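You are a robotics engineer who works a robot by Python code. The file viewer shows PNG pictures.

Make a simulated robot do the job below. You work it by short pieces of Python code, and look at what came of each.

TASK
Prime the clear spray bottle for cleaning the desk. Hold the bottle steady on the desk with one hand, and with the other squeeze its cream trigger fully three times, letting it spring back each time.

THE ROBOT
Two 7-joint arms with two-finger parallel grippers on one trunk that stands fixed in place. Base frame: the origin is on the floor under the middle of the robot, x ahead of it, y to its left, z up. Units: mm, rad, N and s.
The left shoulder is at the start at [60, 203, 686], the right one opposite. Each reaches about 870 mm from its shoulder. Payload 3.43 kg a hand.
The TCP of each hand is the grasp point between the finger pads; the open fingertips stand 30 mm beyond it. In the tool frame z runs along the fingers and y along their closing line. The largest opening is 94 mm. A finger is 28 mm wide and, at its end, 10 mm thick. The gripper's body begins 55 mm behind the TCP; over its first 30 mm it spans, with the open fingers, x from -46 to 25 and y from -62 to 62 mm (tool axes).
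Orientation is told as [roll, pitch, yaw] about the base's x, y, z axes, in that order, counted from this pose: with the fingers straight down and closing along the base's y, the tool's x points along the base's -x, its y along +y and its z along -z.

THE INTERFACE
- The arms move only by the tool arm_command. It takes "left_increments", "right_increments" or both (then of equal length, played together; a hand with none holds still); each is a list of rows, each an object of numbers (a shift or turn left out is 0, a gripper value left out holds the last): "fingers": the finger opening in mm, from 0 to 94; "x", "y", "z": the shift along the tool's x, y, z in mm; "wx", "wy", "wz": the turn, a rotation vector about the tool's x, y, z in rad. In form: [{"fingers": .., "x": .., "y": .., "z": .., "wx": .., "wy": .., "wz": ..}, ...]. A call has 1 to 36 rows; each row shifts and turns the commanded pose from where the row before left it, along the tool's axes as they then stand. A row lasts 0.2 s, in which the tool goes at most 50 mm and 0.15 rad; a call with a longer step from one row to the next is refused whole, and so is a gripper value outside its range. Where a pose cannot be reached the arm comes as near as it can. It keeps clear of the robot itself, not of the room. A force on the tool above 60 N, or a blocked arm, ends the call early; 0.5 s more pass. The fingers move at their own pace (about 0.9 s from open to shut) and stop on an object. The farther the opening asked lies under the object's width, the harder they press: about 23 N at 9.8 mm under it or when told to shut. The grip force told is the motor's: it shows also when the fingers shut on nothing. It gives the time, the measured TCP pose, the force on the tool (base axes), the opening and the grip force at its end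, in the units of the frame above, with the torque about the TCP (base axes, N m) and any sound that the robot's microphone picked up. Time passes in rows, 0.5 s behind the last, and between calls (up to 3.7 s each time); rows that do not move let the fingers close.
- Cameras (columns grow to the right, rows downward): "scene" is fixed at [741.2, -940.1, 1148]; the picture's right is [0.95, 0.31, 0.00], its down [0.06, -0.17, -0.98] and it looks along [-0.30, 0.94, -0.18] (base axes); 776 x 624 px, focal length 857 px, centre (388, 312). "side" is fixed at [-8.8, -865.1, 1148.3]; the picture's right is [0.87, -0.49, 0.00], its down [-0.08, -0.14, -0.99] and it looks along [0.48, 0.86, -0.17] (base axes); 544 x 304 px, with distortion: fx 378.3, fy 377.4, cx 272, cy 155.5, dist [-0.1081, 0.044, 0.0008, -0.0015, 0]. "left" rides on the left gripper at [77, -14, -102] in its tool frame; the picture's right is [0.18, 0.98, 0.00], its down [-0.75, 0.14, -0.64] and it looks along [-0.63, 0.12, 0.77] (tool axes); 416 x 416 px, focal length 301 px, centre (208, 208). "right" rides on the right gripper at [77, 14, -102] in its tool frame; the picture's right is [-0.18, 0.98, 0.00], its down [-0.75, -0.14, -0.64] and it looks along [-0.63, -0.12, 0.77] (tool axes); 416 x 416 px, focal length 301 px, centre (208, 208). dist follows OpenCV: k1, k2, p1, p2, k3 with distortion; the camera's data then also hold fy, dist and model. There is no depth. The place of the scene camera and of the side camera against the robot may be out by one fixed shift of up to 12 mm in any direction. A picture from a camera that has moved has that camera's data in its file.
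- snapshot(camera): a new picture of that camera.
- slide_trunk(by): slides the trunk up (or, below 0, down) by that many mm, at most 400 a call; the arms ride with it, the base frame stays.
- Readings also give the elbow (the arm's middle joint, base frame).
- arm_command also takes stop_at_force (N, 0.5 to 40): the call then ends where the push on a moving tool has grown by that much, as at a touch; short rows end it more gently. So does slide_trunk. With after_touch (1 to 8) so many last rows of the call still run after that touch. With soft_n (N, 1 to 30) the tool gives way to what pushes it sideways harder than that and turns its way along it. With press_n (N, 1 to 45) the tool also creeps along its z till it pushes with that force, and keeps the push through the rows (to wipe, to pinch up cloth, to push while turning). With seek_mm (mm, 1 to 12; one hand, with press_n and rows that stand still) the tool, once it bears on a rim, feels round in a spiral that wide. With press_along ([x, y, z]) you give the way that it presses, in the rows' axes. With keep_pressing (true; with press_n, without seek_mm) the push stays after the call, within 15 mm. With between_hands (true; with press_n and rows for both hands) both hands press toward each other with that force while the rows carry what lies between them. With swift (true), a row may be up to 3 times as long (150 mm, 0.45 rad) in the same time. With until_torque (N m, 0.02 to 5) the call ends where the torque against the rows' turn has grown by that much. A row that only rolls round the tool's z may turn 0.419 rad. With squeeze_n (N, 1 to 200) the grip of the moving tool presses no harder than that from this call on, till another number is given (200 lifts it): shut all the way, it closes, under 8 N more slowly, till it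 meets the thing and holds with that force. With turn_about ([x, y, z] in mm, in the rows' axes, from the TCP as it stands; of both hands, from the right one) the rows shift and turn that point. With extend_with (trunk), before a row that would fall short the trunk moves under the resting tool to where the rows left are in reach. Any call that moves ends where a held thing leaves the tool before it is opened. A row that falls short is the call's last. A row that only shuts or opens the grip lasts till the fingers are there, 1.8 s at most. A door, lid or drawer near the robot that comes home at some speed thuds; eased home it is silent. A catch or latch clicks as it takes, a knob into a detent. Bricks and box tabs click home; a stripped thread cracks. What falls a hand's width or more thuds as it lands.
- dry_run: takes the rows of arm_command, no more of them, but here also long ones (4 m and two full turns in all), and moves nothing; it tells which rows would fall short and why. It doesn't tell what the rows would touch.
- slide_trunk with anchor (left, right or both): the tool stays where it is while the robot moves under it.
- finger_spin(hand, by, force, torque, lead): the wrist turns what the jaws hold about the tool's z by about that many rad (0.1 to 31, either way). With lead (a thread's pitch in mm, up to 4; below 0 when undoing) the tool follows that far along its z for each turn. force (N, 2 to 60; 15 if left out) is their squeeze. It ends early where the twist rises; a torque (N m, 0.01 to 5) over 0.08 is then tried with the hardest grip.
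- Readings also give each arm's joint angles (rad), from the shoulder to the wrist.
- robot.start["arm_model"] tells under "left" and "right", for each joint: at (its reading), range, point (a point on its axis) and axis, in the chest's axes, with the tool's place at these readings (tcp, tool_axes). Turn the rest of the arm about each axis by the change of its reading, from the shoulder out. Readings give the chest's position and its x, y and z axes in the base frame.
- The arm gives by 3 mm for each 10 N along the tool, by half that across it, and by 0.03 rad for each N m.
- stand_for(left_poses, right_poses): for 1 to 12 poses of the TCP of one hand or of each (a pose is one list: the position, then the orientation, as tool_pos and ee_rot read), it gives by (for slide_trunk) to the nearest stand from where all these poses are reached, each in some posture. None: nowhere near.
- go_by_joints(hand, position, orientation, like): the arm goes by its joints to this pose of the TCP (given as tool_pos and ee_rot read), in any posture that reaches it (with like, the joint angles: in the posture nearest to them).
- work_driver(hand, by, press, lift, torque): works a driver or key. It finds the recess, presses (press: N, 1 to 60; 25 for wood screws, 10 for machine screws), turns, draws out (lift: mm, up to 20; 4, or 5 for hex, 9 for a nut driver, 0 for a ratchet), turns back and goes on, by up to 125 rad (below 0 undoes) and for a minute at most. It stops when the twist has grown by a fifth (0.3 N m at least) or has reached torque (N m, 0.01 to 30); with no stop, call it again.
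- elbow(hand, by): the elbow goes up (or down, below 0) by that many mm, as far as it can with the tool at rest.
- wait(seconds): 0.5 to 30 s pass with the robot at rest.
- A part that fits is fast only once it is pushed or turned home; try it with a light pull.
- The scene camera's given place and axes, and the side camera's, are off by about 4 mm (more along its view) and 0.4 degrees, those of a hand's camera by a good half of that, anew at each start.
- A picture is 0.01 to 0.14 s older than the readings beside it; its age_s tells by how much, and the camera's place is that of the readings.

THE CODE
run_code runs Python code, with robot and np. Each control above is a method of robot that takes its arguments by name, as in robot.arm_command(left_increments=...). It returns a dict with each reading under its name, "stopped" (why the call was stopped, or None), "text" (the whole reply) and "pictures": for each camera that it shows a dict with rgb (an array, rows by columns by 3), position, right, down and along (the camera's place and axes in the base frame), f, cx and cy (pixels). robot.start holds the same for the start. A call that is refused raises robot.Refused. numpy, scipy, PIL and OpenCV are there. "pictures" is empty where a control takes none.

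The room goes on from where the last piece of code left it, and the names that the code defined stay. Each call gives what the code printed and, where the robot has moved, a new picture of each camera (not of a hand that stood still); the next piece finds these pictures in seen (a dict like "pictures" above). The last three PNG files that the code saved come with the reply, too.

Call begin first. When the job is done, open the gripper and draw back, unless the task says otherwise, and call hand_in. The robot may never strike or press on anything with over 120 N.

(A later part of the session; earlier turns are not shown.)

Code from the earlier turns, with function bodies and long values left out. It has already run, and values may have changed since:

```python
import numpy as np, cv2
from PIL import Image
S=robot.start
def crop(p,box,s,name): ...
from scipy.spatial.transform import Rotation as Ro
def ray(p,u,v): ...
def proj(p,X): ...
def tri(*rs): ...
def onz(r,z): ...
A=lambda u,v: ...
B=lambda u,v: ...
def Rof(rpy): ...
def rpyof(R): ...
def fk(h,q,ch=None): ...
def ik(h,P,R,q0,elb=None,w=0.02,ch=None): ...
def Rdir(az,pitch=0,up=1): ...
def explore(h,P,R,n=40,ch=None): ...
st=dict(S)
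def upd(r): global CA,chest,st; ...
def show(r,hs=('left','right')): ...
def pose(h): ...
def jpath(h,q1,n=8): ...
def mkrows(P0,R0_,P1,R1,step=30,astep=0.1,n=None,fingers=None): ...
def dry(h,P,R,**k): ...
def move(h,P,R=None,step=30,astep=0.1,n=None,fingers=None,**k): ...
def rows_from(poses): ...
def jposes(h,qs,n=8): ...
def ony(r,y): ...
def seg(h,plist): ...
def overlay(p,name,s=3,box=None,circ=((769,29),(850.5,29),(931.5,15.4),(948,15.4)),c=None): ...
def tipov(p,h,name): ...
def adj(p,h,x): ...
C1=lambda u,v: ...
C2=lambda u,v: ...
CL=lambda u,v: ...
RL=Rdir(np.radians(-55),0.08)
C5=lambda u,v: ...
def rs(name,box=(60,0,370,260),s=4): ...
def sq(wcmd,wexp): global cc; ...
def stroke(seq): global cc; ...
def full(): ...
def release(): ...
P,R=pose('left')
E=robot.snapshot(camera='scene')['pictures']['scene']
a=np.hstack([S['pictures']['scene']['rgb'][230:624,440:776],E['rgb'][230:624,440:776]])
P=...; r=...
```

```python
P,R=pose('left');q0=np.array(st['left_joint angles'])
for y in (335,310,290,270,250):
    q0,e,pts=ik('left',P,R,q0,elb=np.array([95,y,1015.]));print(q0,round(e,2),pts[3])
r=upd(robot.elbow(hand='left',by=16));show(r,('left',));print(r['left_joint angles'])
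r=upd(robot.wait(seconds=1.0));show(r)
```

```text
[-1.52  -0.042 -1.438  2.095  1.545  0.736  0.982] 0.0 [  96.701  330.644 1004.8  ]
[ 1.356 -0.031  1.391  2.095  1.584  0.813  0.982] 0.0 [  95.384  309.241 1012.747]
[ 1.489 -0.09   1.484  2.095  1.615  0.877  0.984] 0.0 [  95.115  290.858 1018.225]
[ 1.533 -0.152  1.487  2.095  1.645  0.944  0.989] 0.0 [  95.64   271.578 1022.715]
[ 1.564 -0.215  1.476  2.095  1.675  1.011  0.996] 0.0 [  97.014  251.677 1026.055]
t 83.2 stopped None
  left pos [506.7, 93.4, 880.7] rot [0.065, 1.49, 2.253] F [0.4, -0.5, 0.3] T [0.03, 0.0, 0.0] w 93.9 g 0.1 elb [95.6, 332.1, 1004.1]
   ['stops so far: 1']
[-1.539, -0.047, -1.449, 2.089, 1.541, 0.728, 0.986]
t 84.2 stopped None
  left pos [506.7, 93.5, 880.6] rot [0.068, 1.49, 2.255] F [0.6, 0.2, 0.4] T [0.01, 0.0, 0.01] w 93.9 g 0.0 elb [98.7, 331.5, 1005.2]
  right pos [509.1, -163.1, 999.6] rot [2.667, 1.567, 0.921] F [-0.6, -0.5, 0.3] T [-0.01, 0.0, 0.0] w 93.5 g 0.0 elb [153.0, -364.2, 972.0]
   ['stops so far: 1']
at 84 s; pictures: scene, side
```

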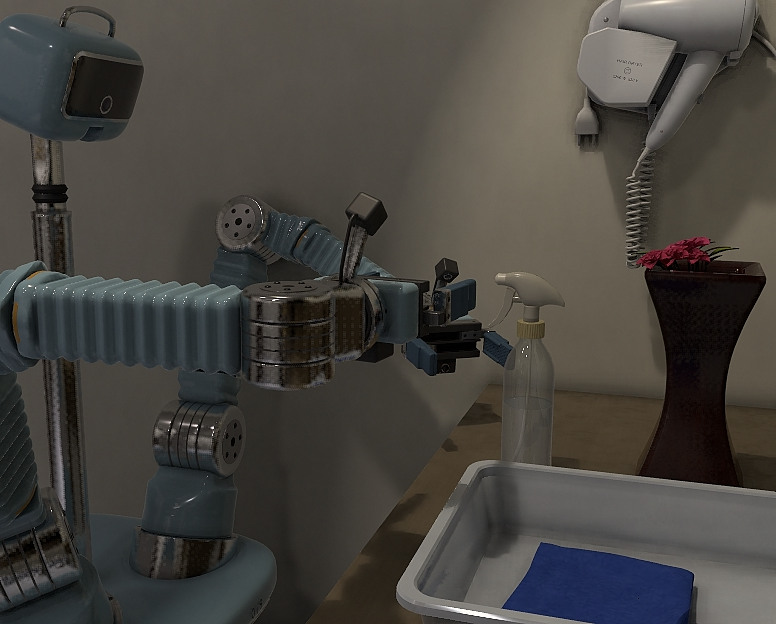

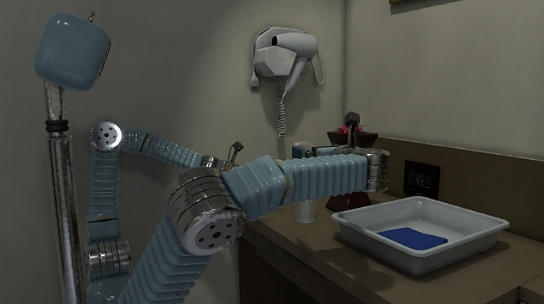

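```python
def jac(h,q):
    p,R,_=fk(h,q);J=np.zeros((6,7))
    for i in range(7):
        d=np.zeros(7);d[i]=1e-5;p2,R2,_=fk(h,q+d)
        J[:3,i]=(p2-p)/1e-5;J[3:,i]=Ro.from_matrix(R2@R.T).as_rotvec()/1e-5
    return J
def sim(h,q,dP,rv=np.zeros(3),about=None,n=30):
    q=np.array(q,float);ys=[]
    for i in range(n):
        p,R,pts=fk(h,q);v=np.array(dP,float)/n
        if about is not None: v=v+np.cross(rv/n,p-pts[about])
        q=q+np.linalg.pinv(jac(h,q))@np.concatenate([v,rv/n]);ys.append(fk(h,q)[2][3][1])
    p,R,pts=fk(h,q)
    return q,p,pts[3],max(ys)
qn=np.array(st['left_joint angles']);print('now',fk('left',qn)[2][3])
print('reverse',sim('left',[-1.569,-0.061,-1.47,2.091,1.534,0.714,0.986],[22,3.5,-16]))
for dP in ([10,0,0],[0,-10,0],[0,0,10],[8,-8,15],[8,0,25]): print(dP,sim('left',qn,dP))
q2,_,_,_=sim('left',qn,[10,0,20])
print('turn',sim('left',q2,[0,0,0],np.array([0,0,-0.5]),5))
```

```text
now [  96.792  332.108 1003.985]
reverse (array([-1.238,  0.25 , -1.362,  2.05 ,  1.71 ,  1.055,  0.957]), array([528.945,  96.543, 866.542]), array([ 124.897,  244.752, 1022.631]), np.float64(331.1278806727639))
[10, 0, 0] (array([-1.41 ,  0.134, -1.442,  2.059,  1.633,  0.92 ,  0.995]), array([517.13 ,  93.   , 881.737]), array([ 104.779,  277.34 , 1020.182]), np.float64(330.04350805170276))
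[0, -10, 0] (array([-1.547,  0.01 , -1.467,  2.096,  1.598,  0.764,  0.969]), array([507.082,  83.04 , 881.838]), array([  97.418,  314.145, 1010.661]), np.float64(331.5993836487889))
[0, 0, 10] (array([-1.514, -0.096, -1.38 ,  2.07 ,  1.481,  0.667,  1.038]), array([507.077,  93.066, 891.881]), array([ 95.245, 346.137, 998.072]), np.float64(346.137161632486))
[8, -8, 15] (array([-1.519,  0.058, -1.465,  2.039,  1.576,  0.809,  1.042]), array([515.055,  84.975, 896.821]), array([  98.441,  299.115, 1015.333]), np.float64(331.1436843778202))
[8, 0, 25] (array([-1.534, -0.044, -1.42 ,  2.013,  1.465,  0.713,  1.105]), array([515.061,  93.042, 906.85 ]), array([  96.655,  330.351, 1004.712]), np.float64(332.96419042049297))
turn (array([-1.496,  0.028, -1.439,  2.018,  1.271,  1.244,  1.174]), array([422.566,  56.71 , 901.48 ]), array([  98.102,  309.151, 1012.259]), np.float64(309.15069107378434))
at 84 s; pictures: none, as the robot has not moved
```

```python
r=upd(robot.arm_command(left_increments=mkrows(*pose('left'),pose('left')[0]+[10,-3,-1],pose('left')[1],n=5)));show(r,('left',))
for k in range(4):
    if st['stopped'] or st['left_elbow'][1]>295: break
    qn=np.array(st['left_joint angles']);rv=np.array([0,0,-0.12])
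    s=sim('left',qn,[0,0,0],rv,5,n=10);print('pred',s[1],s[2],s[3])
    if s[3]>295: break
    P,R=pose('left');W=P-R[:,2]*205;Rz=Ro.from_rotvec(rv).as_matrix()
    r=move('left',W+Rz@(P-W),Rz@R,n=4)
r=upd(robot.wait(seconds=1.0));show(r)
```

```text
t 85.4 stopped None
  left pos [517.6, 89.6, 879.7] rot [0.068, 1.49, 2.255] F [-0.2, -0.1, 0.4] T [-0.01, -0.02, 0.01] w 93.9 g 0.1 elb [103.7, 285.9, 1018.5]
   ["left joints allow a turn about the tool's z of: [4.014, -1.92]", 'stops so far: 1']
pred [495.628  76.577 880.619] [ 104.835  285.295 1017.991] 285.294736890518
t 86.7 stopped None
  left pos [497.4, 76.8, 879.8] rot [0.085, 1.486, 2.154] F [0.1, 0.3, -0.5] T [0.03, 0.01, 0.0] w 93.9 g 0.0 elb [101.8, 289.6, 1014.0]
   ["left joints allow a turn about the tool's z of: [4.014, -1.92]", 'stops so far: 1']
pred [473.917  66.022 881.798] [ 104.094  289.23  1017.085] 289.22954254851044
t 87.7 stopped None
  left pos [473.2, 66.9, 878.9] rot [0.059, 1.494, 2.007] F [0.0, -0.4, -0.1] T [0.01, 0.0, -0.04] w 93.9 g 0.0 elb [102.6, 288.3, 1018.6]
   ["left joints allow a turn about the tool's z of: [4.014, -1.92]", 'stops so far: 1']
pred [450.421  59.264 880.259] [ 104.569  290.959 1016.572] 290.9589678124908
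t 89.0 stopped None
  left pos [452.1, 58.7, 878.8] rot [0.083, 1.494, 1.917] F [-0.4, 0.3, 0.3] T [0.03, -0.02, -0.03] w 93.9 g 0.0 elb [102.5, 293.9, 1015.4]
   ["left joints allow a turn about the tool's z of: [4.014, -1.92]", 'stops so far: 1']
pred [426.719  54.068 880.439] [ 104.348  292.993 1016.043] 292.9932336048973
t 90.3 stopped None
  left pos [426.7, 54.2, 878.6] rot [0.007, 1.486, 1.716] F [-0.6, -0.2, 0.3] T [0.0, 0.0, 0.01] w 93.9 g 0.1 elb [102.1, 296.6, 1014.5]
   ["left joints allow a turn about the tool's z of: [4.014, -1.92]", 'stops so far: 1']
t 91.3 stopped None
  left pos [426.8, 54.2, 878.5] rot [0.01, 1.487, 1.721] F [0.2, 0.2, 0.1] T [0.0, 0.0, -0.03] w 93.9 g 0.1 elb [102.1, 296.6, 1014.5]
  right pos [509.2, -163.2, 999.6] rot [2.704, 1.569, 0.96] F [-0.7, 0.7, -0.5] T [0.02, 0.01, -0.02] w 93.5 g 0.2 elb [153.0, -364.2, 972.0]
   ['stops so far: 1']
at 91 s; pictures: scene, left, side
```

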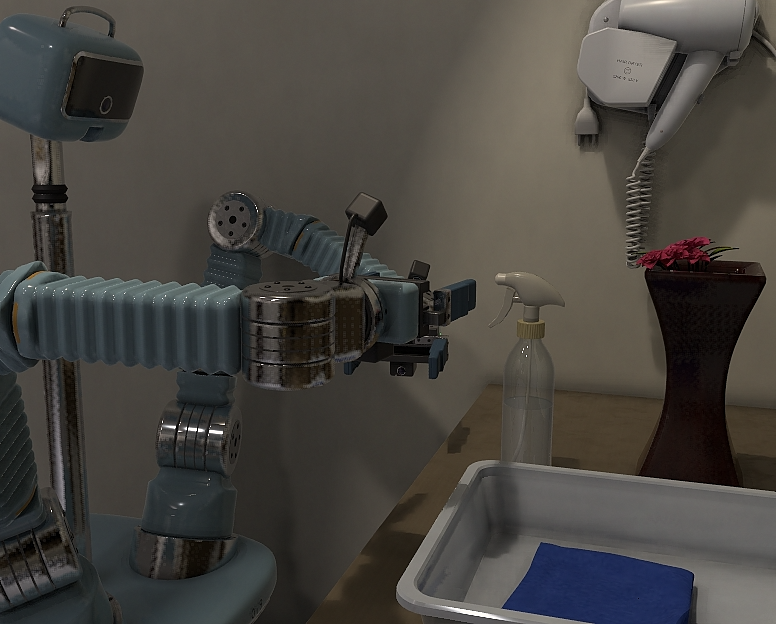

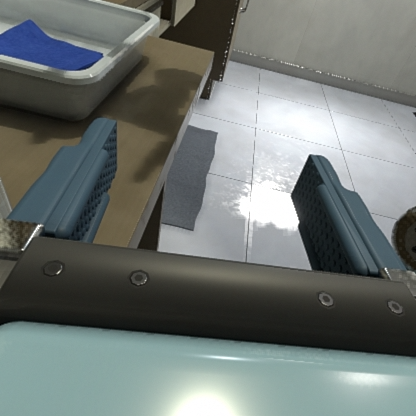

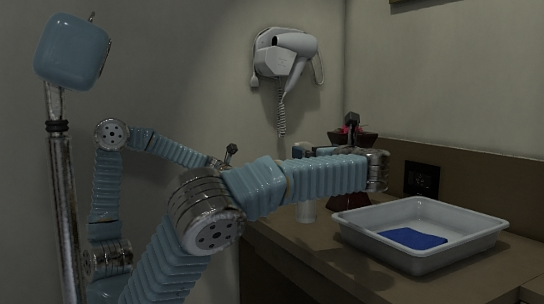

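Request:
hand_in()

```text
Handed in.
```

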